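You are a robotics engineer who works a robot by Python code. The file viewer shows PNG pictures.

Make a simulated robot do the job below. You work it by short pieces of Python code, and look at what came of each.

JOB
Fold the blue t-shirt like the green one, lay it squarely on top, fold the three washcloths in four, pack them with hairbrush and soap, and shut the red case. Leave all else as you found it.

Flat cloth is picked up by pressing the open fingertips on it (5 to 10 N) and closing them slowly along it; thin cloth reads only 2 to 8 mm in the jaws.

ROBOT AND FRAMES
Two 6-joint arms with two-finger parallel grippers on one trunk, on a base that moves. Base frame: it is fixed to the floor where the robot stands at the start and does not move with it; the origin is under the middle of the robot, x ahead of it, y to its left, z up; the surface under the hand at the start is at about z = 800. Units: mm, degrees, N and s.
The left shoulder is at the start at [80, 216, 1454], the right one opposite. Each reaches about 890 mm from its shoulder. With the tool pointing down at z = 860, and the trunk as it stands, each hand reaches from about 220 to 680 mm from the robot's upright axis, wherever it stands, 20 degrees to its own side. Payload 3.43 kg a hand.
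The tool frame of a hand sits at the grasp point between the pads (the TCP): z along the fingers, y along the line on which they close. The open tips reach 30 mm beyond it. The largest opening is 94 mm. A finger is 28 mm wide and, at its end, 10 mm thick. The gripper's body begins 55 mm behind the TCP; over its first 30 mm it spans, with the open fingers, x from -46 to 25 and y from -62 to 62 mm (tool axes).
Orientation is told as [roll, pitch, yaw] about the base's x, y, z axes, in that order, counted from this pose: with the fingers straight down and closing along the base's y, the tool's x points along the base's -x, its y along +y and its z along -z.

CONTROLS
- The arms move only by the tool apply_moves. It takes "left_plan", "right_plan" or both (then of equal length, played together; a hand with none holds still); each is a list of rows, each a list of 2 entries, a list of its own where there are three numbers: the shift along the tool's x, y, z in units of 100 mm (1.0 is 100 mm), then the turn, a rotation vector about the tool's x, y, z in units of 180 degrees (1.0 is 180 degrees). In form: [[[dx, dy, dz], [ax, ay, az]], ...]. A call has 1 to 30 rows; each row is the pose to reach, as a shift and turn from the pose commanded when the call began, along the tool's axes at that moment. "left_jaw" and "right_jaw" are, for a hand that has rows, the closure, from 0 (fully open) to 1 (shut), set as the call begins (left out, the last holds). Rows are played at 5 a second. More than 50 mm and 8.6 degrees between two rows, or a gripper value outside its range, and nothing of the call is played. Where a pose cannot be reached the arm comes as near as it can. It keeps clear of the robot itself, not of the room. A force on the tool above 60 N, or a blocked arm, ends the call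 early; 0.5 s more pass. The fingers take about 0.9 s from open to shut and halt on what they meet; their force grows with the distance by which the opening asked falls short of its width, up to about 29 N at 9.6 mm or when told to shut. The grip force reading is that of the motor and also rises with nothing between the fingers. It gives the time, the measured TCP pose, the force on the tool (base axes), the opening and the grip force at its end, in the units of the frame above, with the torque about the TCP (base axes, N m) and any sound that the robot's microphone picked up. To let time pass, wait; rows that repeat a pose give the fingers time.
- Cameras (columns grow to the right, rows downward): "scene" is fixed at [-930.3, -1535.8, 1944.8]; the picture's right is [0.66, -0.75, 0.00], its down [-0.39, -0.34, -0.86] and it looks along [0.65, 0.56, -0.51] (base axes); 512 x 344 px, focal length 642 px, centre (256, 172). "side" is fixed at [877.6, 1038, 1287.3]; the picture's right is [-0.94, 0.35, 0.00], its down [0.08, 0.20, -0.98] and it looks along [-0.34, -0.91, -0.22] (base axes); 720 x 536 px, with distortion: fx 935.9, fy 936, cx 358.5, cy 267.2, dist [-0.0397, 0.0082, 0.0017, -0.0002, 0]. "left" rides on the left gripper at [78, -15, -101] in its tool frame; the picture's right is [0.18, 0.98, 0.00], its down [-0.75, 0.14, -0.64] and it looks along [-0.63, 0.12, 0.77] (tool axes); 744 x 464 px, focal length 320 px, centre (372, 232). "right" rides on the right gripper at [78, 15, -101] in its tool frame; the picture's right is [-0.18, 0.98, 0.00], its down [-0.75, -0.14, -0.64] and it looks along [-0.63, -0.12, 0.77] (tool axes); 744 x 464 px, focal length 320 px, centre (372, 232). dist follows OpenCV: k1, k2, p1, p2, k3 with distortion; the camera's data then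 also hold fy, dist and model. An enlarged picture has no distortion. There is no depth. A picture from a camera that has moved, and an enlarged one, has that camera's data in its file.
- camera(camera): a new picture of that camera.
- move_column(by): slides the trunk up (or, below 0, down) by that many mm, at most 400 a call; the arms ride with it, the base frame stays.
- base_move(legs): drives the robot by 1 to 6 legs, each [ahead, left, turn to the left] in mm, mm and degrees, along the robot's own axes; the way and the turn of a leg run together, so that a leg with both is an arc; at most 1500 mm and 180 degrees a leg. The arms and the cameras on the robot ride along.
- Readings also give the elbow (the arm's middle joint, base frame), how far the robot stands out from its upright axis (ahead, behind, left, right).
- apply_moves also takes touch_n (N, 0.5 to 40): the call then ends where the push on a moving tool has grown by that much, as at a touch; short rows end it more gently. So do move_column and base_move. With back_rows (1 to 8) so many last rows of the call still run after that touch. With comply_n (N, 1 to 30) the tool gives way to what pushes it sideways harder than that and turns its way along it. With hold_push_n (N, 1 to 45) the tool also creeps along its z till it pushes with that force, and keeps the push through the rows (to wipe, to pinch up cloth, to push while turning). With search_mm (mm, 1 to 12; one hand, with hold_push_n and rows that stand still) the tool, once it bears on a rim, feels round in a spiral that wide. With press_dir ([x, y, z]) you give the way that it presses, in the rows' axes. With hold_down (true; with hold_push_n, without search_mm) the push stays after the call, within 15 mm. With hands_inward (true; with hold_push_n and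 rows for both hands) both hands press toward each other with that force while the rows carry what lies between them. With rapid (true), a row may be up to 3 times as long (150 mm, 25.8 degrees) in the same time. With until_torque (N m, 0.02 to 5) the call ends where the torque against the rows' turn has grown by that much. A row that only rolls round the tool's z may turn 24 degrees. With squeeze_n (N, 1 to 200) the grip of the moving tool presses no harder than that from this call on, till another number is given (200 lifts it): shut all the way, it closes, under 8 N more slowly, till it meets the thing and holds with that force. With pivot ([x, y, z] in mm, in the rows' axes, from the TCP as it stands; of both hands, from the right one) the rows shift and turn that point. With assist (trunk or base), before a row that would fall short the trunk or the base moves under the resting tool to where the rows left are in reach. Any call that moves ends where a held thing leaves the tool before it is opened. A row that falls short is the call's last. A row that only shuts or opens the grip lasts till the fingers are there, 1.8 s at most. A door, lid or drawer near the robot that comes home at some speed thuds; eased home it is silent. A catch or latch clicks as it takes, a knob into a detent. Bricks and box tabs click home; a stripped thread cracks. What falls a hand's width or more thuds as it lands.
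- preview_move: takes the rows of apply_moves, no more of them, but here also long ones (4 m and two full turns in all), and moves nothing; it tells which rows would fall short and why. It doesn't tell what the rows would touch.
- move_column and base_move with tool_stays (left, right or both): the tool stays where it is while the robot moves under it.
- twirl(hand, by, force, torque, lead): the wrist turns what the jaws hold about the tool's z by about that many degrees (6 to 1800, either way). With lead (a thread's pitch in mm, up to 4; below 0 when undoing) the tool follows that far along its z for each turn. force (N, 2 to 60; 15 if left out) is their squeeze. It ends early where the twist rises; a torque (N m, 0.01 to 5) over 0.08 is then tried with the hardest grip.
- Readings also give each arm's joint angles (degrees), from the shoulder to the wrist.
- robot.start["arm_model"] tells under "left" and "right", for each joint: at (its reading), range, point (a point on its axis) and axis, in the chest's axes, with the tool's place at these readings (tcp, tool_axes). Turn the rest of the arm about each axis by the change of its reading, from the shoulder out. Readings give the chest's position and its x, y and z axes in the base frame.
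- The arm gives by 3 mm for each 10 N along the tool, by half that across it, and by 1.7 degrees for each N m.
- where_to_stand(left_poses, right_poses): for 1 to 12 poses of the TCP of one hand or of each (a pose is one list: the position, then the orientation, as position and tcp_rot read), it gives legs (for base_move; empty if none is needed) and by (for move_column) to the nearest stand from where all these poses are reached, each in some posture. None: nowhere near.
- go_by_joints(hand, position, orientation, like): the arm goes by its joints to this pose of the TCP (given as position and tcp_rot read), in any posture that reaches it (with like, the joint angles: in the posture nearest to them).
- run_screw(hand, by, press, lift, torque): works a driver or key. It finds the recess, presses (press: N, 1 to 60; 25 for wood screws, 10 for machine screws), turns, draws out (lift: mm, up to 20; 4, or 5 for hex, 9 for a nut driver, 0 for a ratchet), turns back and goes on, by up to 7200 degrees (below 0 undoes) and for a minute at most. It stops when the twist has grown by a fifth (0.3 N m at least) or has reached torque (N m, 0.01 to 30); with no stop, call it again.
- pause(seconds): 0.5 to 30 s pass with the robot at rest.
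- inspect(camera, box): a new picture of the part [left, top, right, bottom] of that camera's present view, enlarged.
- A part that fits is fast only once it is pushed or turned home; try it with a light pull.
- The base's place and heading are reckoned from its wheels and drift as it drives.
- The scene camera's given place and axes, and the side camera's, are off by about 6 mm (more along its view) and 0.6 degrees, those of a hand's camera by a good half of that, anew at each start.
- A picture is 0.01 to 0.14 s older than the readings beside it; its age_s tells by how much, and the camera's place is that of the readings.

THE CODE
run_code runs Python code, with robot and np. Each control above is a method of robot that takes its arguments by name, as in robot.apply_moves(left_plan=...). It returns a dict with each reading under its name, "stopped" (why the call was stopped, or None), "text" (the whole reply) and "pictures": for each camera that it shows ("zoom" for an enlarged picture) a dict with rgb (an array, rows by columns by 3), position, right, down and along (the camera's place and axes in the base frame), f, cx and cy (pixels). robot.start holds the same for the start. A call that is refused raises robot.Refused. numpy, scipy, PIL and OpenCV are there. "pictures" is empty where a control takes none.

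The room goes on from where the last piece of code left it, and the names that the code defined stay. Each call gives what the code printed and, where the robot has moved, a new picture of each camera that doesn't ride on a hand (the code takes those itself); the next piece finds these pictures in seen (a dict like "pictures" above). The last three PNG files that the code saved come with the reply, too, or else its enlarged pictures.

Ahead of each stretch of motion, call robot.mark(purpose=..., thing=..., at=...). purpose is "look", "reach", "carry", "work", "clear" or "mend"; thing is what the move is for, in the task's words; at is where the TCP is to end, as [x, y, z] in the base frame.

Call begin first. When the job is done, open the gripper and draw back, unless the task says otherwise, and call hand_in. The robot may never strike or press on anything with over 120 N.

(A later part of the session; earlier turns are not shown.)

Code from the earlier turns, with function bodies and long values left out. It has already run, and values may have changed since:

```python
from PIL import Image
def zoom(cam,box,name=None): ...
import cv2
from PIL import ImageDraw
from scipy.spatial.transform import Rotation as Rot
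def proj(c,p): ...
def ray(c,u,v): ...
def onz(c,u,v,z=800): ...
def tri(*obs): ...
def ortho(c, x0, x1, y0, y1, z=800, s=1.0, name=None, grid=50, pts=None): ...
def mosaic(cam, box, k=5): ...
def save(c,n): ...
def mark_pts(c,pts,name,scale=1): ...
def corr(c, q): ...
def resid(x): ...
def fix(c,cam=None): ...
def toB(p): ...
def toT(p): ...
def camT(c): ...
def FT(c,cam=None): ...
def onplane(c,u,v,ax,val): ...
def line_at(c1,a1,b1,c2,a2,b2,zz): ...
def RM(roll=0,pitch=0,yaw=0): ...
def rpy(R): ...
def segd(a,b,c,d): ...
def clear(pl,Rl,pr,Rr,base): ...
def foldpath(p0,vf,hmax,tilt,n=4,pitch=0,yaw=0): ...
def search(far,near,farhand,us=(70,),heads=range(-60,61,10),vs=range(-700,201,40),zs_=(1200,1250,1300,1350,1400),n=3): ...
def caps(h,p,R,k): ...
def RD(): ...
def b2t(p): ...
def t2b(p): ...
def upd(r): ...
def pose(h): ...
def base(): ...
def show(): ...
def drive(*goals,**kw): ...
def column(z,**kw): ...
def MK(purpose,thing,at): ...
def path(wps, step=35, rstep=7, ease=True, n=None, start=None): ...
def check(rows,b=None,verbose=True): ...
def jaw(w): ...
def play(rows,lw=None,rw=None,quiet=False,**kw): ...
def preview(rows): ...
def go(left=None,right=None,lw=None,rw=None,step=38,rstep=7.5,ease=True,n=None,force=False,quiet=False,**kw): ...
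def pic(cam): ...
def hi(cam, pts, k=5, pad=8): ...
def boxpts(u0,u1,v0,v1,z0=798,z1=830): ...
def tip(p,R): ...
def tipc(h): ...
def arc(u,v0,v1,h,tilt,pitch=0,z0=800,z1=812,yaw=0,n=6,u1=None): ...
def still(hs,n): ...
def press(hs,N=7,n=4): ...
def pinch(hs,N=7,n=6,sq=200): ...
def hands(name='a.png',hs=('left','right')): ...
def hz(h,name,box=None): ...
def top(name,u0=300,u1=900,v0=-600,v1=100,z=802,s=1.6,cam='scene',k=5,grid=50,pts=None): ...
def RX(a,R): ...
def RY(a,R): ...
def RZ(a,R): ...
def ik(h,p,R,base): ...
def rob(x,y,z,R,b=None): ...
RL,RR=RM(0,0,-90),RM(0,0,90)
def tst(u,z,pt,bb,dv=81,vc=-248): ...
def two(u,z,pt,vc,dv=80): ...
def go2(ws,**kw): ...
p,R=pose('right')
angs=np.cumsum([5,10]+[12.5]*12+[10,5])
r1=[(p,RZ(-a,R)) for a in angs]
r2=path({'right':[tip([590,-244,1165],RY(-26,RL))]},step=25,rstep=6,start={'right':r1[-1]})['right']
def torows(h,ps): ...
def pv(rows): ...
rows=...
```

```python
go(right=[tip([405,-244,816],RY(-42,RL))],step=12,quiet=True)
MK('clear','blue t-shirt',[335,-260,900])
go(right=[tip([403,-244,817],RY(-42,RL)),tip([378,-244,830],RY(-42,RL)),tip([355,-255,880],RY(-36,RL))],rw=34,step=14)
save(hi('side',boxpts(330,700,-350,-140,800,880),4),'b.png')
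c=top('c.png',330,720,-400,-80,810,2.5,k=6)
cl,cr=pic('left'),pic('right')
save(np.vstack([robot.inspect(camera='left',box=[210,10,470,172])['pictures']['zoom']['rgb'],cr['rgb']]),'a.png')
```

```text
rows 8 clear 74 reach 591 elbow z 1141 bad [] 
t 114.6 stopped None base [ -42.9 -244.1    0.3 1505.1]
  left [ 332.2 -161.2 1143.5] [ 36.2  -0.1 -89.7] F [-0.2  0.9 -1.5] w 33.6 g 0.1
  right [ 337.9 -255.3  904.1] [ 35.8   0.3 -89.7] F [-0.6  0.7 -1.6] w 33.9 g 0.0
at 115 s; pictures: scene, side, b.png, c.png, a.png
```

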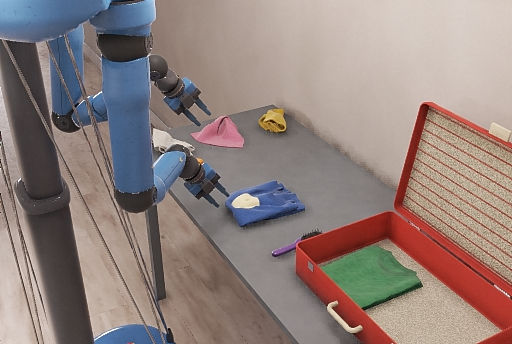

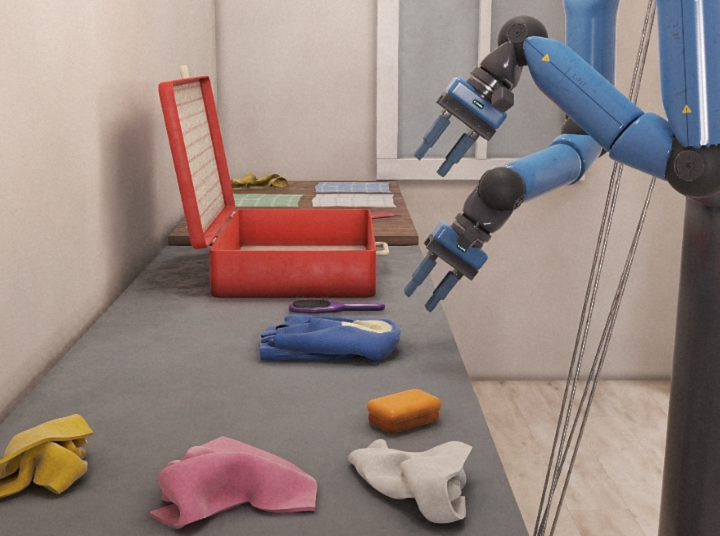

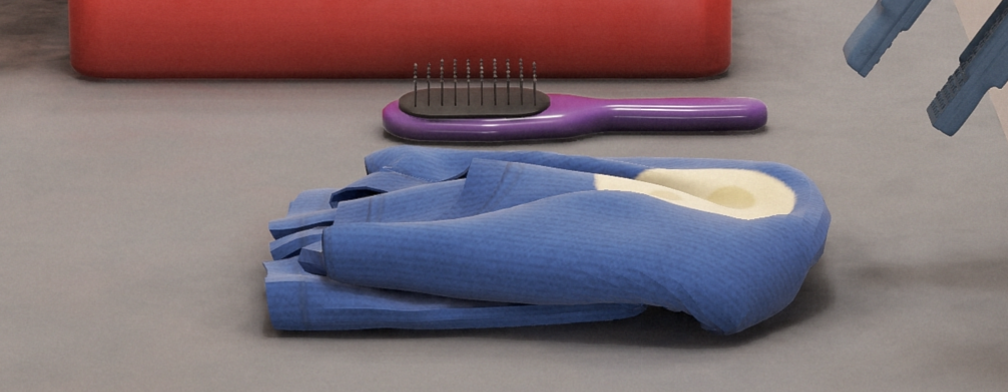

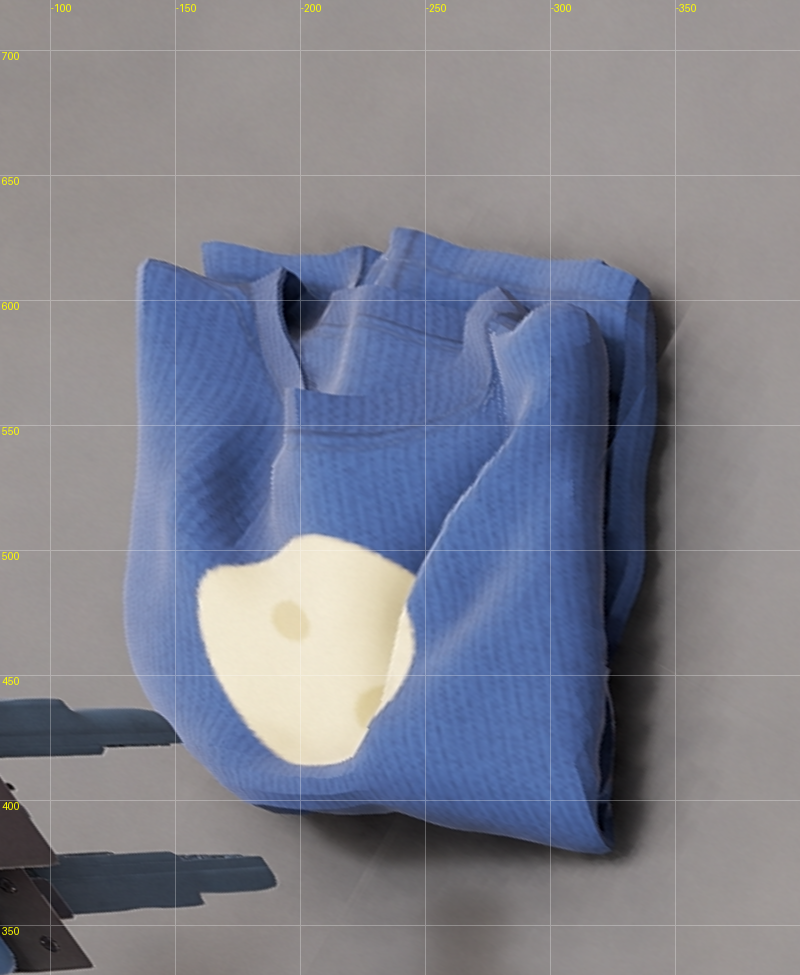

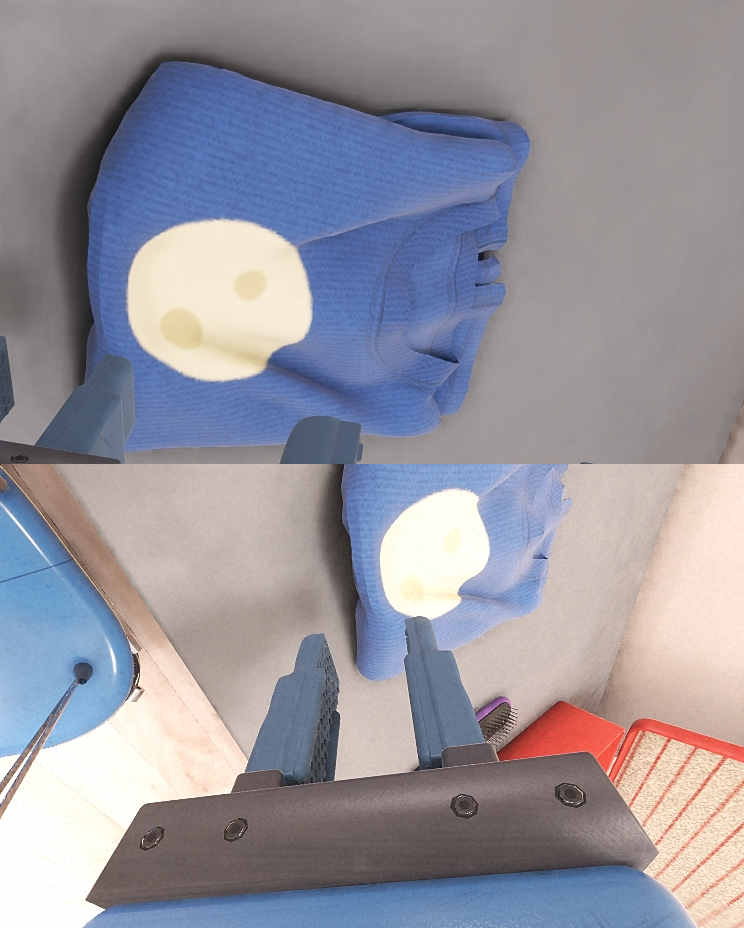

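```python
def zpic(cam,box):
    z=fix(robot.inspect(camera=cam,box=box)['pictures']['zoom'],cam)
    if cam in('scene','side'): return camT(z)
    z['position']=b2t(z['position'])
    for k in('right','down','along'): z[k]=RD()@z[k]
    return z
zl=zpic('left',[190,10,490,197])
ortho(zl,340,660,-380,-100,820,3,'a.png',20)
sc=hi('scene',boxpts(360,640,-350,-130,800,860),6,2);save(cv2.resize(sc['rgb'],None,fx=1.6,fy=1.6,interpolation=cv2.INTER_CUBIC),'b.png')
sd=hi('side',boxpts(330,700,-350,-140,800,880),4)
print(tri((sd,737,333),(zpic('left',[210,10,470,172]),165,62)))
ortho(cr,340,660,-380,-100,815,3,'c.png',20)
```

```text
(array([ 427. , -159.7,  806.1]), [3.5, 3.5])
at 115 s; pictures: a.png, b.png, c.png
```

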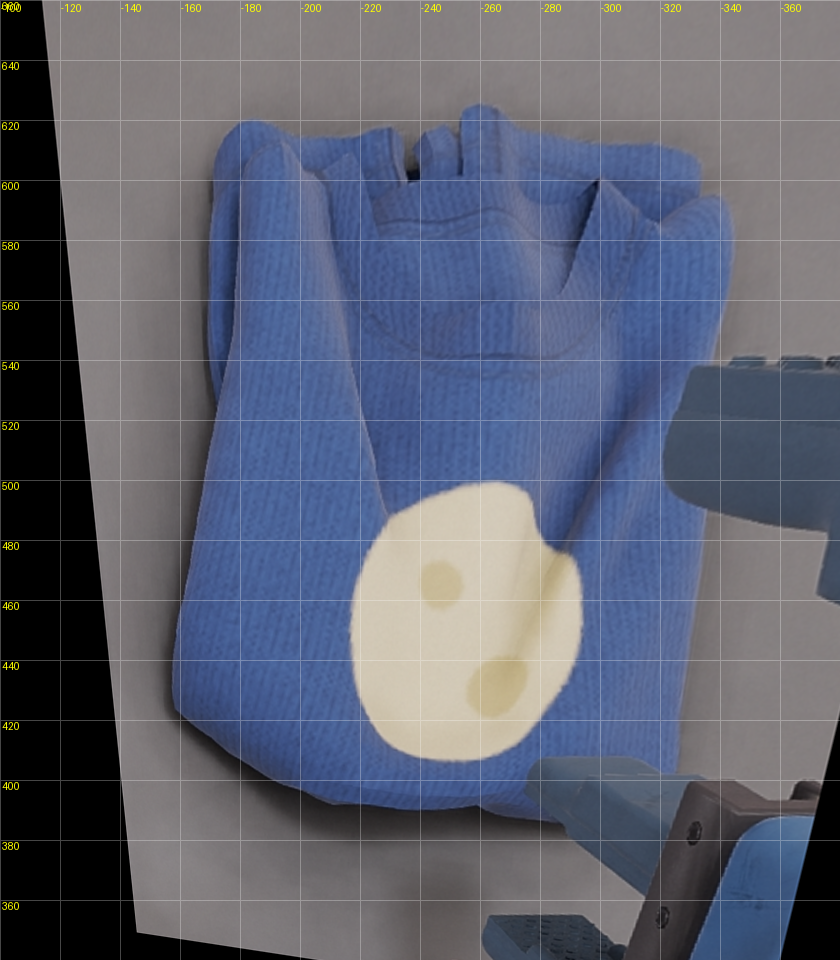

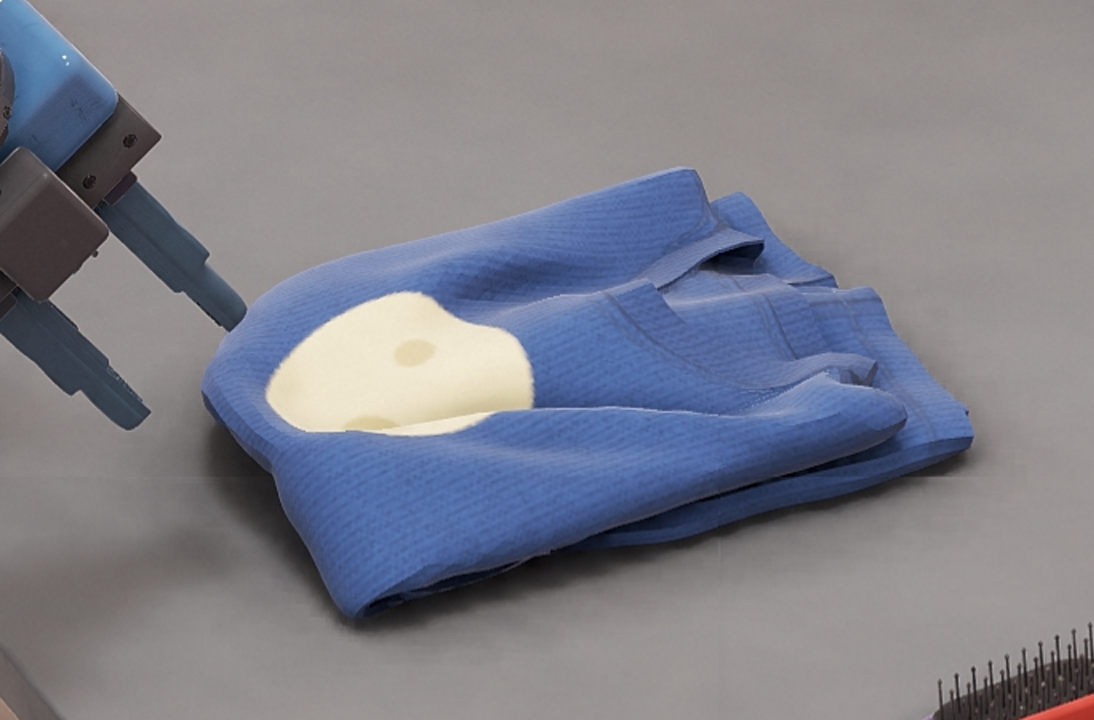

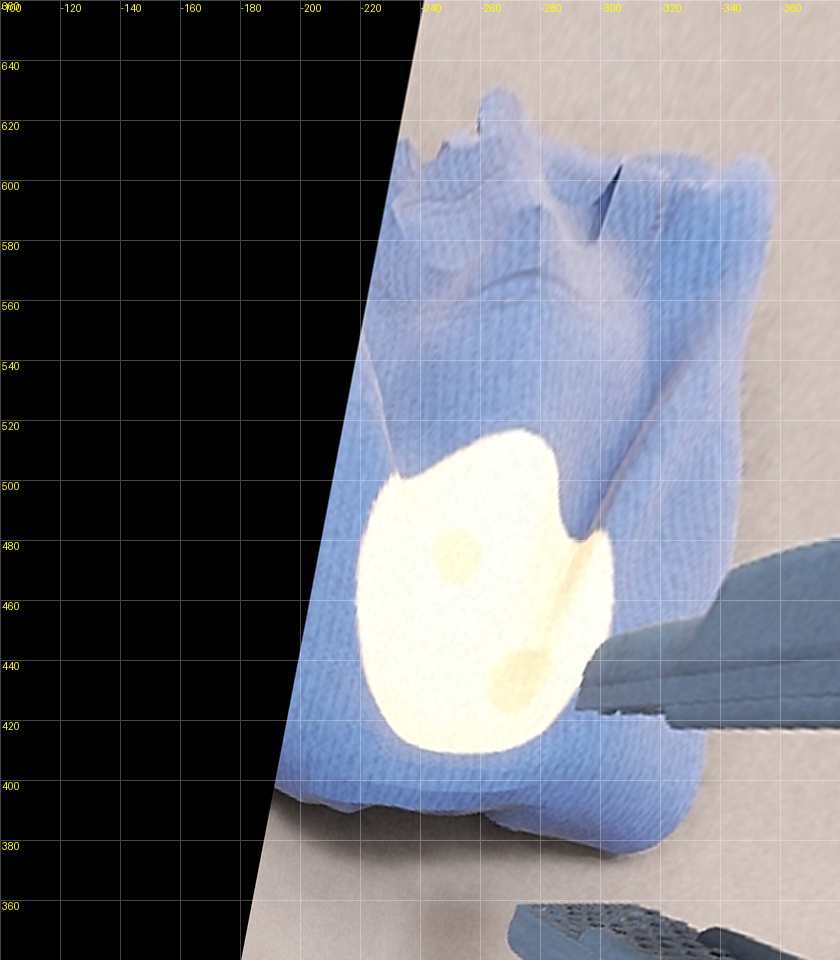

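```python
MK('reach','blue t-shirt',[424,-180,840])
Rl0,Rr0=RZ(-22,RL),RZ(-4,RR)
rows=path({'left':[tip([395,-130,1010],RY(-22,RL)),tip([420,-160,905],RY(-5,RZ(-15,RL))),tip([424,-178,862],Rl0)],
           'right':[tip([375,-330,890],RY(-15,RM(0,0,-20))),tip([395,-325,880],RY(-3,RM(0,0,55))),tip([404,-308,862],Rr0)]},step=42,rstep=8)
check(rows);pv(rows)
```

```text
rows 24 clear 36 reach 583 elbow z 1141 bad [] 
every row is in reach
at 115 s; pictures: scene, side
```

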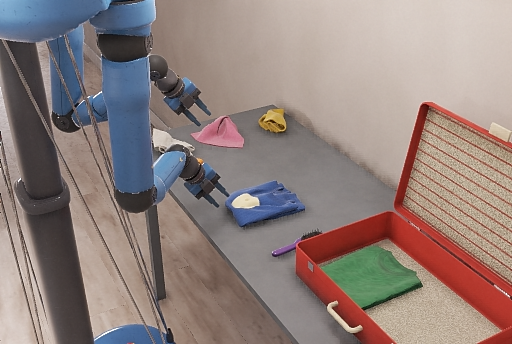

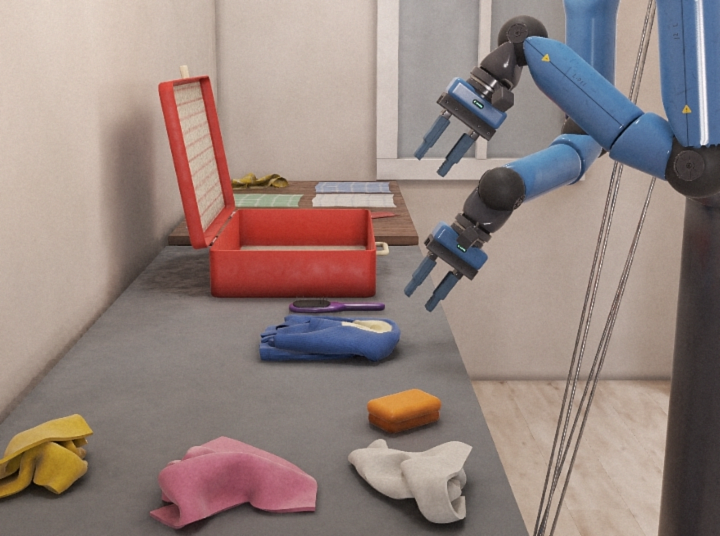

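```python
play(rows,lw=58,rw=58)
cl,cr=hands('a.png')
ortho(cl,350,500,-260,-100,812,4,'b.png',20,tipc('left'))
ortho(cr,340,490,-390,-230,812,4,'c.png',20,tipc('right'))
```

```text
t 119.9 stopped None base [ -42.9 -244.     0.3 1505.1]
  left [ 422.8 -177.5  891.4] [   0.1    0.1 -112.1] F [1.8 0.2 0.1] w 57.6 g 0.1
  right [ 404.  -307.7  892.2] [ 0.2  0.2 85.7] F [-0.8  0.5  0.3] w 57.9 g 0.2
at 120 s; pictures: scene, side, a.png, b.png, c.png
```

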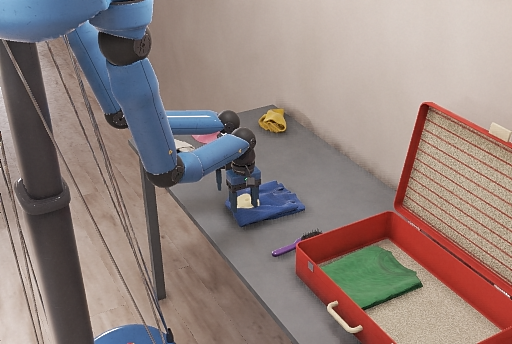

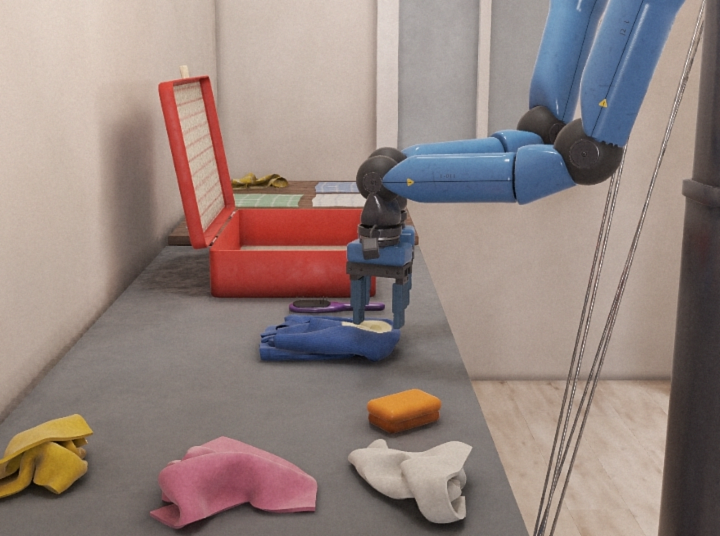

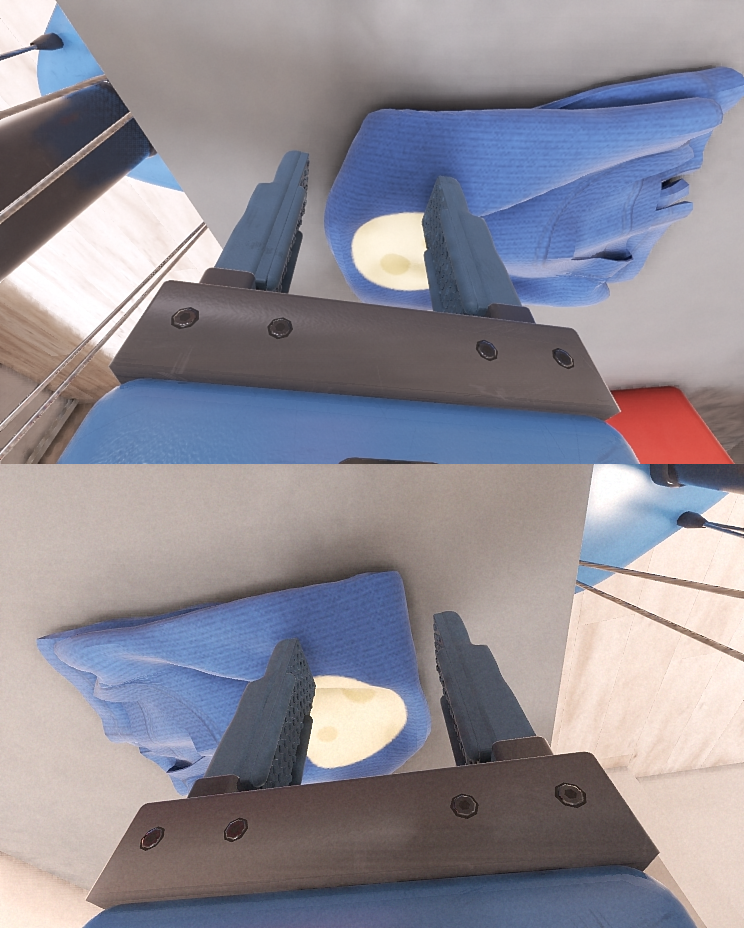

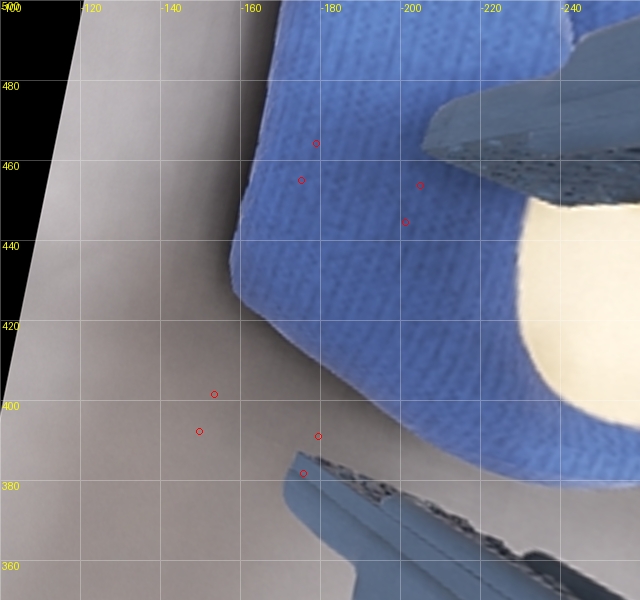

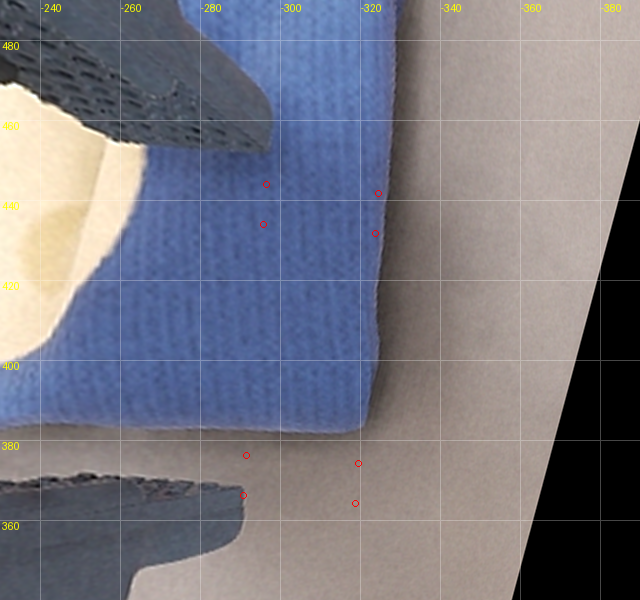

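```python
def pinch_shift(shifts,N=8,prof=(0.1,0.35,0.6,0.85,1,1),sq=25):
    rows={}
    for h,d in shifts.items():
        p,R=pose(h);rows[h]=[(p+np.asarray(d,float)*f,R) for f in prof]
    return play(rows,lw=0 if 'left' in shifts else None,rw=0 if 'right' in shifts else None,hold_push_n=N,squeeze_n=sq)
go(left=[tip([431,-178,815],Rl0)],right=[tip([400,-305,815],Rr0)],step=16,quiet=True)
press(['left','right'],N=8,n=6)
```

```text
t 122.8 stopped None base [ -43.  -244.1    0.3 1505.2]
  left [ 431.2 -178.6  842.5] [   0.4   -0.1 -112.1] F [-0.2  0.2  6.8] w 57.4 g 0.0
  right [ 399.7 -305.2  837.9] [-0.3 -0.3 86.1] F [-0.8  0.5  5. ] w 57.8 g 0.0
at 123 s; pictures: scene, side
```

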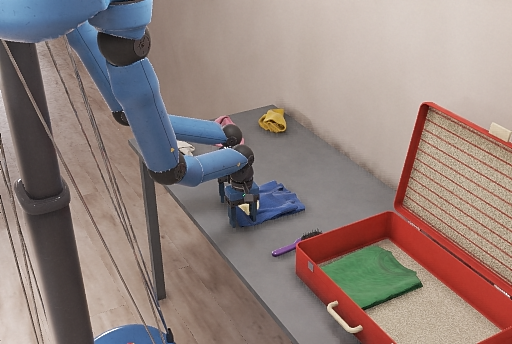

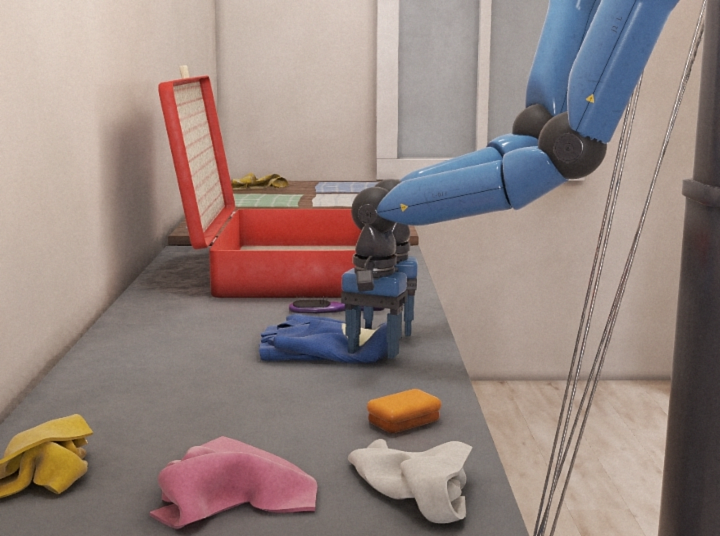

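```python
cl,cr=hands('a.png')
save(hi('side',boxpts(340,560,-330,-140,800,870),6),'b.png')
```

```text
at 123 s; pictures: a.png, b.png
```

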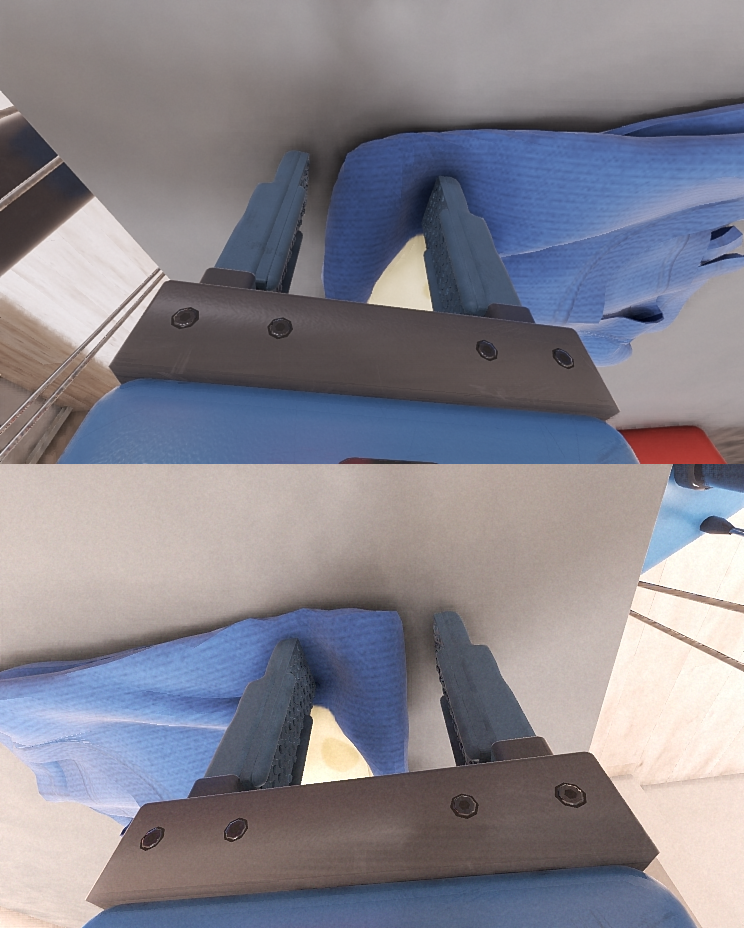

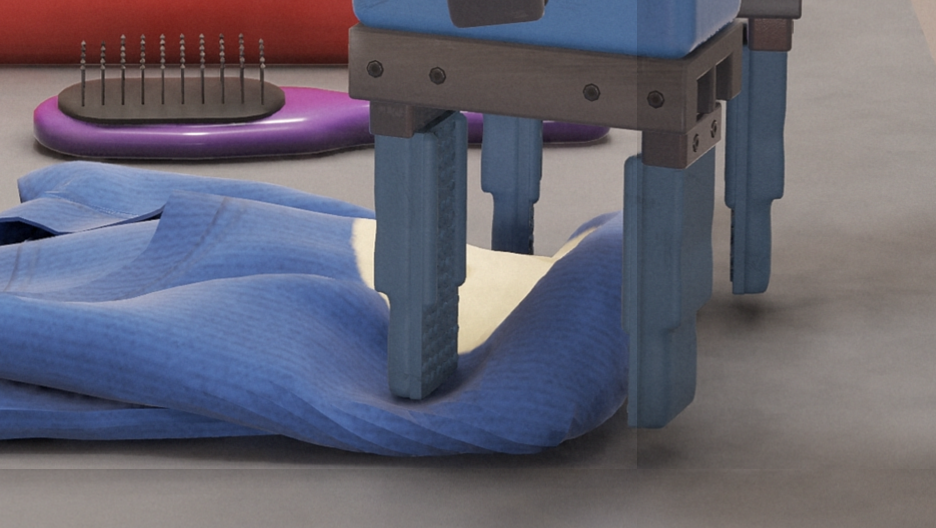

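```python
MK('carry','blue t-shirt',[462,-640,875])
pinch_shift({'left':pose('left')[1][:,1]*22,'right':-pose('right')[1][:,1]*22},N=8)
cl,cr=hands('a.png')
save(hi('side',boxpts(340,660,-330,-140,800,870),4),'b.png')
c=top('c.png',330,720,-400,-80,810,2.5,k=6)
```

```text
t 124.7 stopped None base [ -42.9 -244.     0.3 1505.1]
  left [ 451.5 -186.7  842. ] [   0.1   -0.2 -111.9] F [-0.   1.6  6.4] w 9.8 g 16.9
  right [ 421.  -306.3  837.6] [-0.6 -0.2 86.1] F [-2.6  1.6  5.8] w 9.2 g 17.1
at 126 s; pictures: scene, side, a.png, b.png, c.png
```

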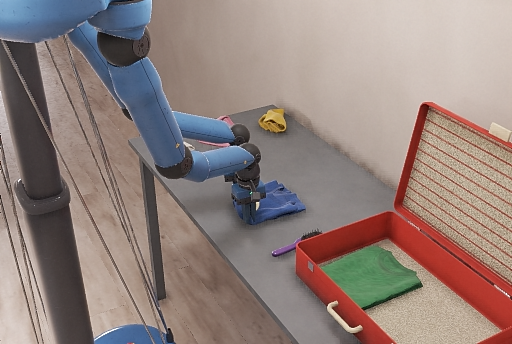

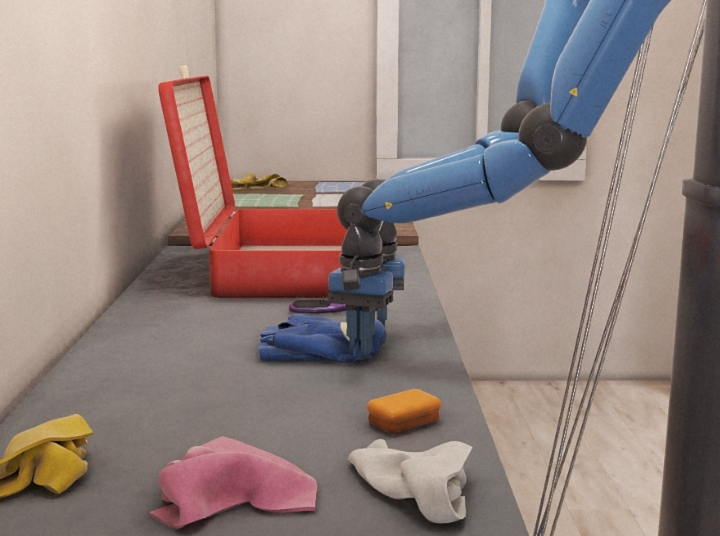

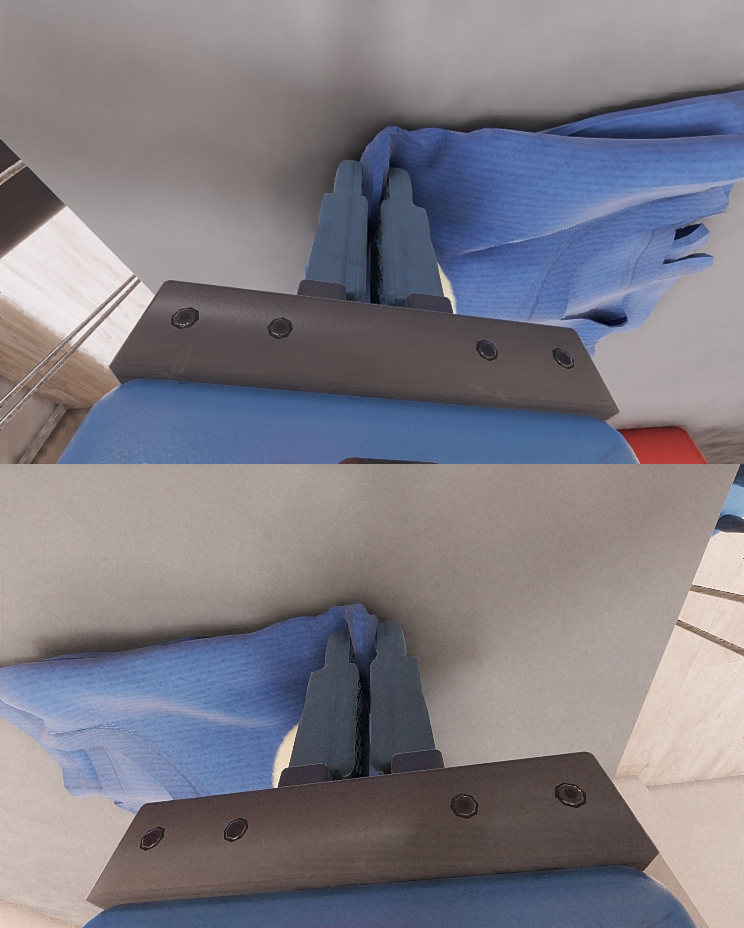

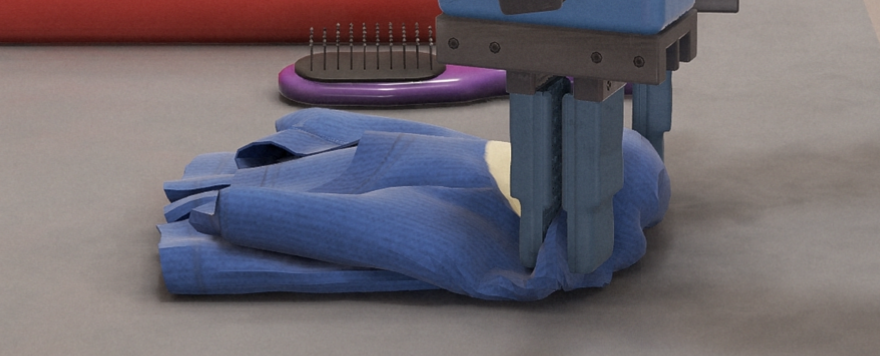

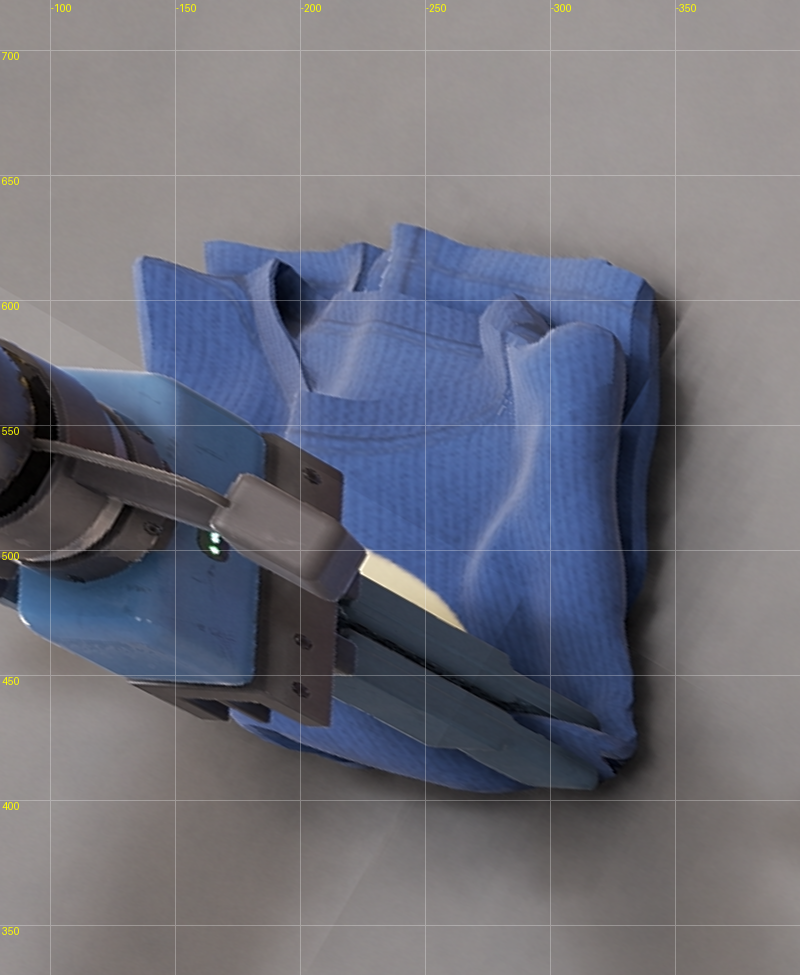

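```python
go2([two(442,850,-3,-246,70),two(462,910,-10,-246,73),two(510,975,-18,-246,73),two(560,1060,-25,-246,73)],step=28,squeeze_n=200,lw=0,rw=0)
cl,cr=hands('a.png')
save(hi('side',boxpts(450,680,-350,-140,800,1100),3),'b.png')
save(hi('scene',boxpts(480,660,-350,-140,800,1100),6),'c.png')
```

```text
rows 13 clear 33 reach 632 elbow z 1152 bad [] 
t 128.6 stopped None base [ -42.9 -244.1    0.3 1505.1]
  left [ 548.2 -174.9 1083.4] [ 24.4   0.3 -90.2] F [ 0.2 -2.1 -1.8] w 8.5 g 20.4
  right [ 549.4 -318.5 1082.2] [-24.4   0.3  90. ] F [-1.2  2.8 -2.3] w 8.1 g 22.7
at 132 s; pictures: scene, side, a.png, b.png, c.png
```

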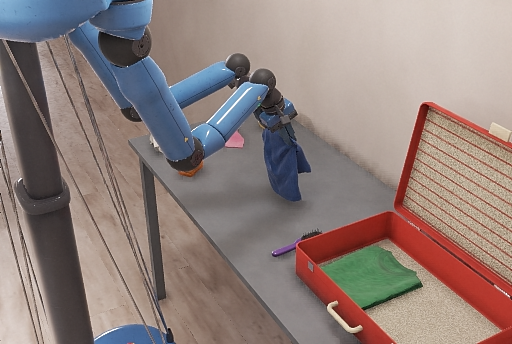

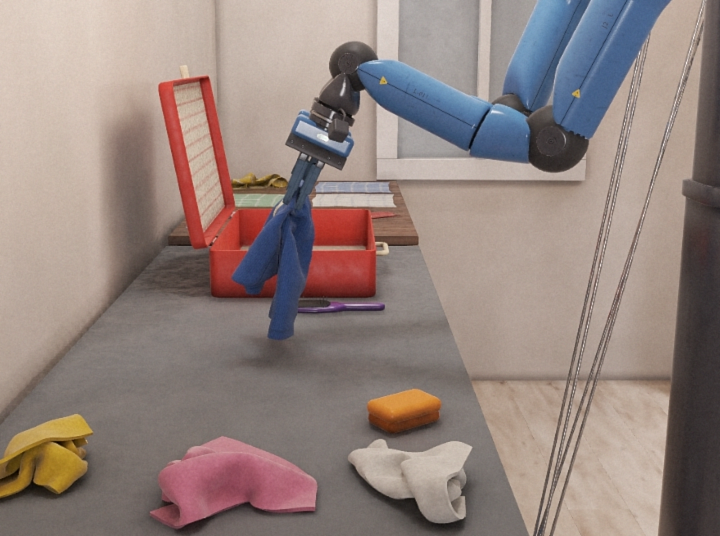

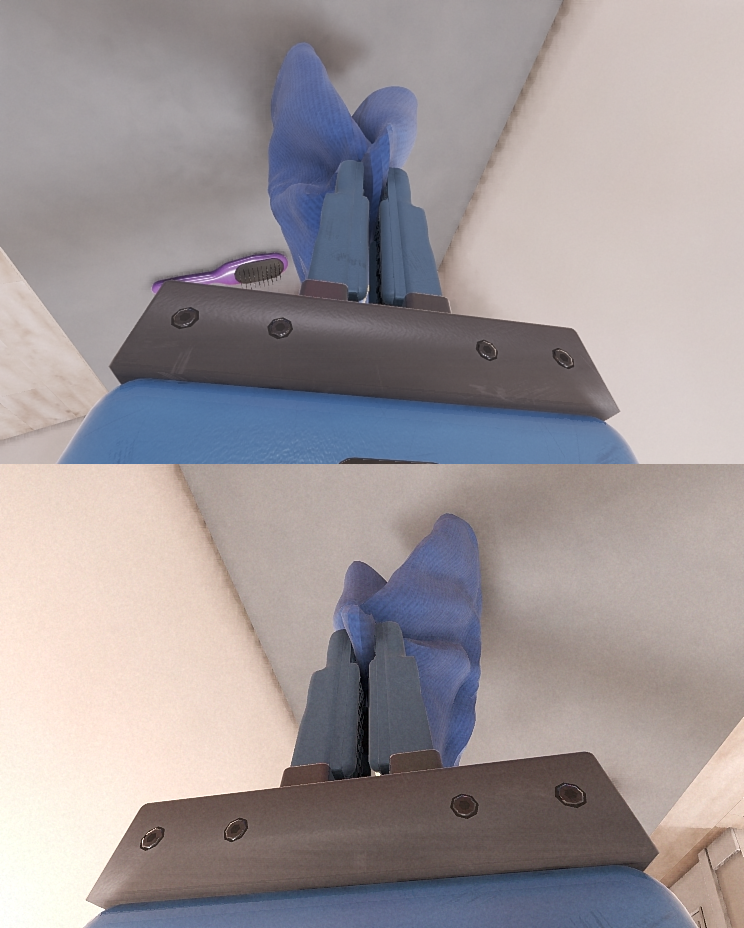

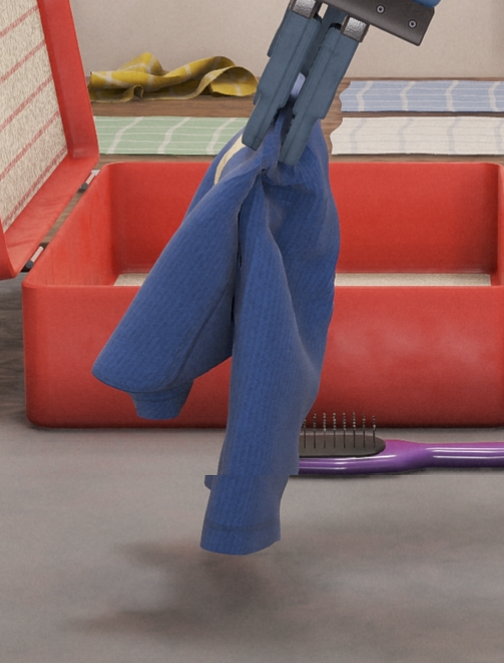

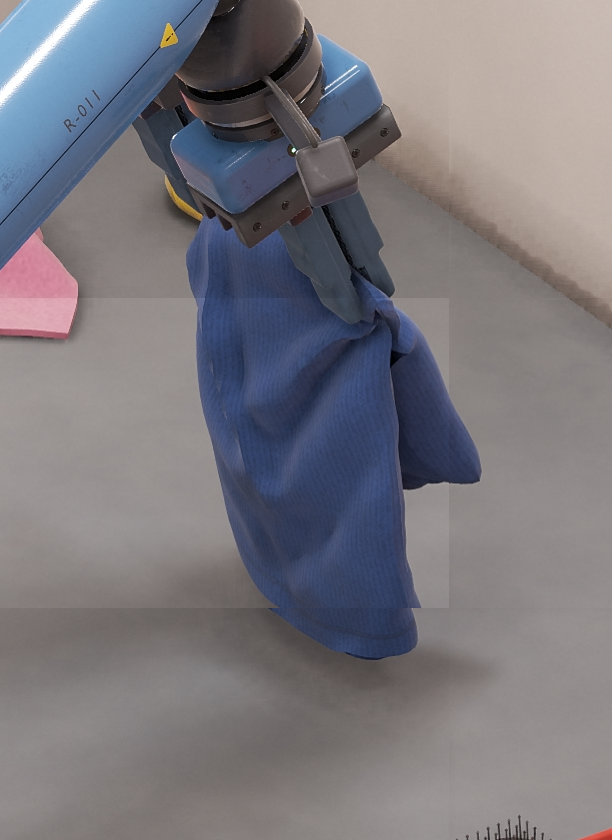

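```python
go2([two(590,1165,-28,-246,72.5)],step=30)
b=base();drive((b[0],b[1]-463,0.3))
cl,cr=hands('a.png')
ortho(cl,380,780,-900,-550,820,2.2,'b.png',50)
ortho(cr,380,780,-900,-550,820,2.2,'c.png',50)
```

```text
rows 5 clear 52 reach 506 elbow z 1174 bad [] 
t 133.0 stopped None base [ -42.9 -244.     0.3 1505.1]
  left [ 575.7 -173.9 1191.7] [ 28.1  -0.1 -90.1] F [-0.2 -3.3 -0.9] w 8.5 g 20.3
  right [ 575.9 -318.8 1191.5] [-27.9  -0.3  89.8] F [-1.   2.5 -2. ] w 8.1 g 21.8
t 136.4 stopped None base [ -41.3 -705.5    0.1 1505.1]
  left [ 574.6 -634.4 1191.9] [ 28.1  -0.2 -90.3] F [ 0.5 -4.  -0.9] w 8.5 g 20.3
  right [ 574.7 -780.2 1192.3] [-27.9  -0.3  89.7] F [-1.4  3.2 -0.8] w 8.1 g 22.9
at 137 s; pictures: scene, side, a.png, b.png, c.png
```

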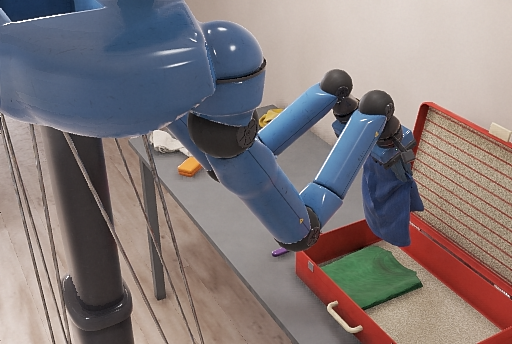

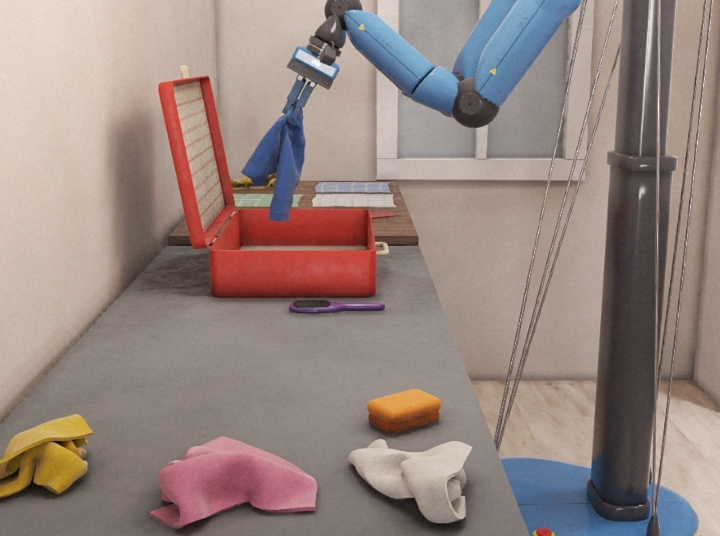

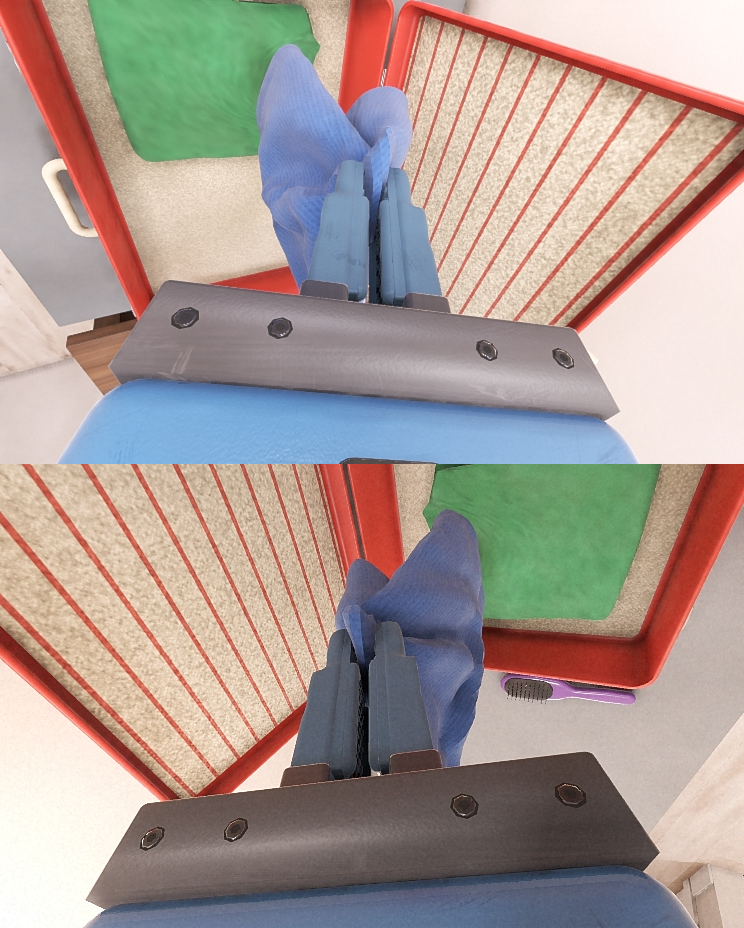

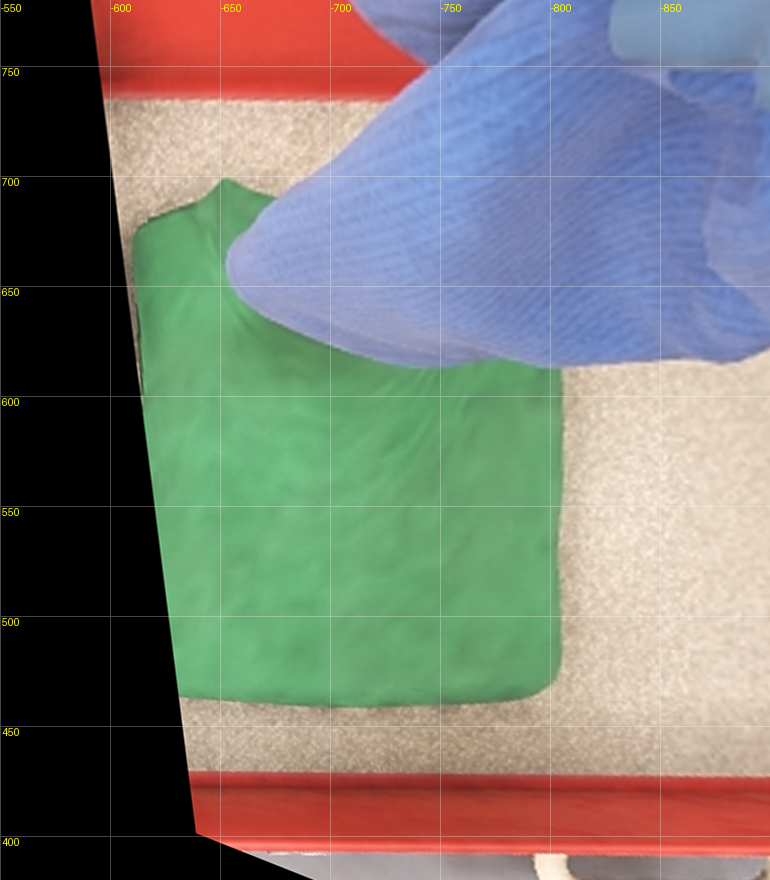

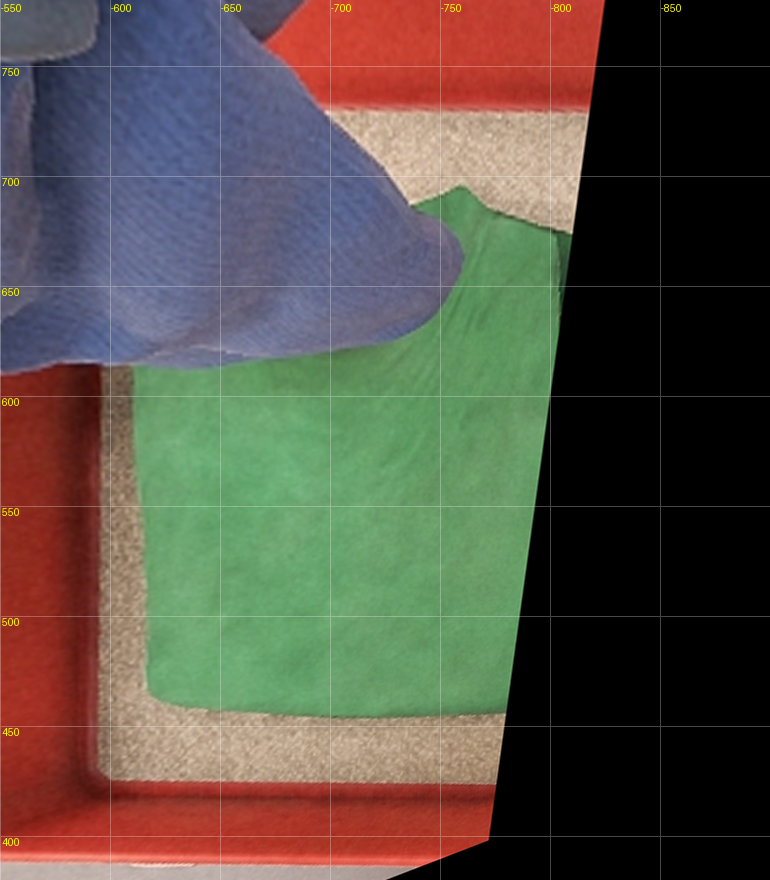

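```python
sd=hi('side',boxpts(520,760,-800,-610,900,1180),5);save(sd,'a.png')
I=Image.fromarray(sd['rgb']);D=ImageDraw.Draw(I)
for u in range(540,761,20):
    a,b=proj(sd,np.array([[u,-700,900],[u,-700,1180.]]));D.line([*a,*b],fill=(255,255,255));D.text(tuple(a),str(u),fill=(0,255,255))
for z_ in range(900,1181,40):
    a,b=proj(sd,np.array([[540,-700,z_],[760,-700,z_*1.]]));D.line([*a,*b],fill=(255,255,255));D.text(tuple(a),str(z_),fill=(0,255,255))
I.save('a.png')
save(hi('scene',boxpts(540,700,-800,-610,930,1180),6),'b.png')
```

```text
at 139 s; pictures: a.png, b.png
```

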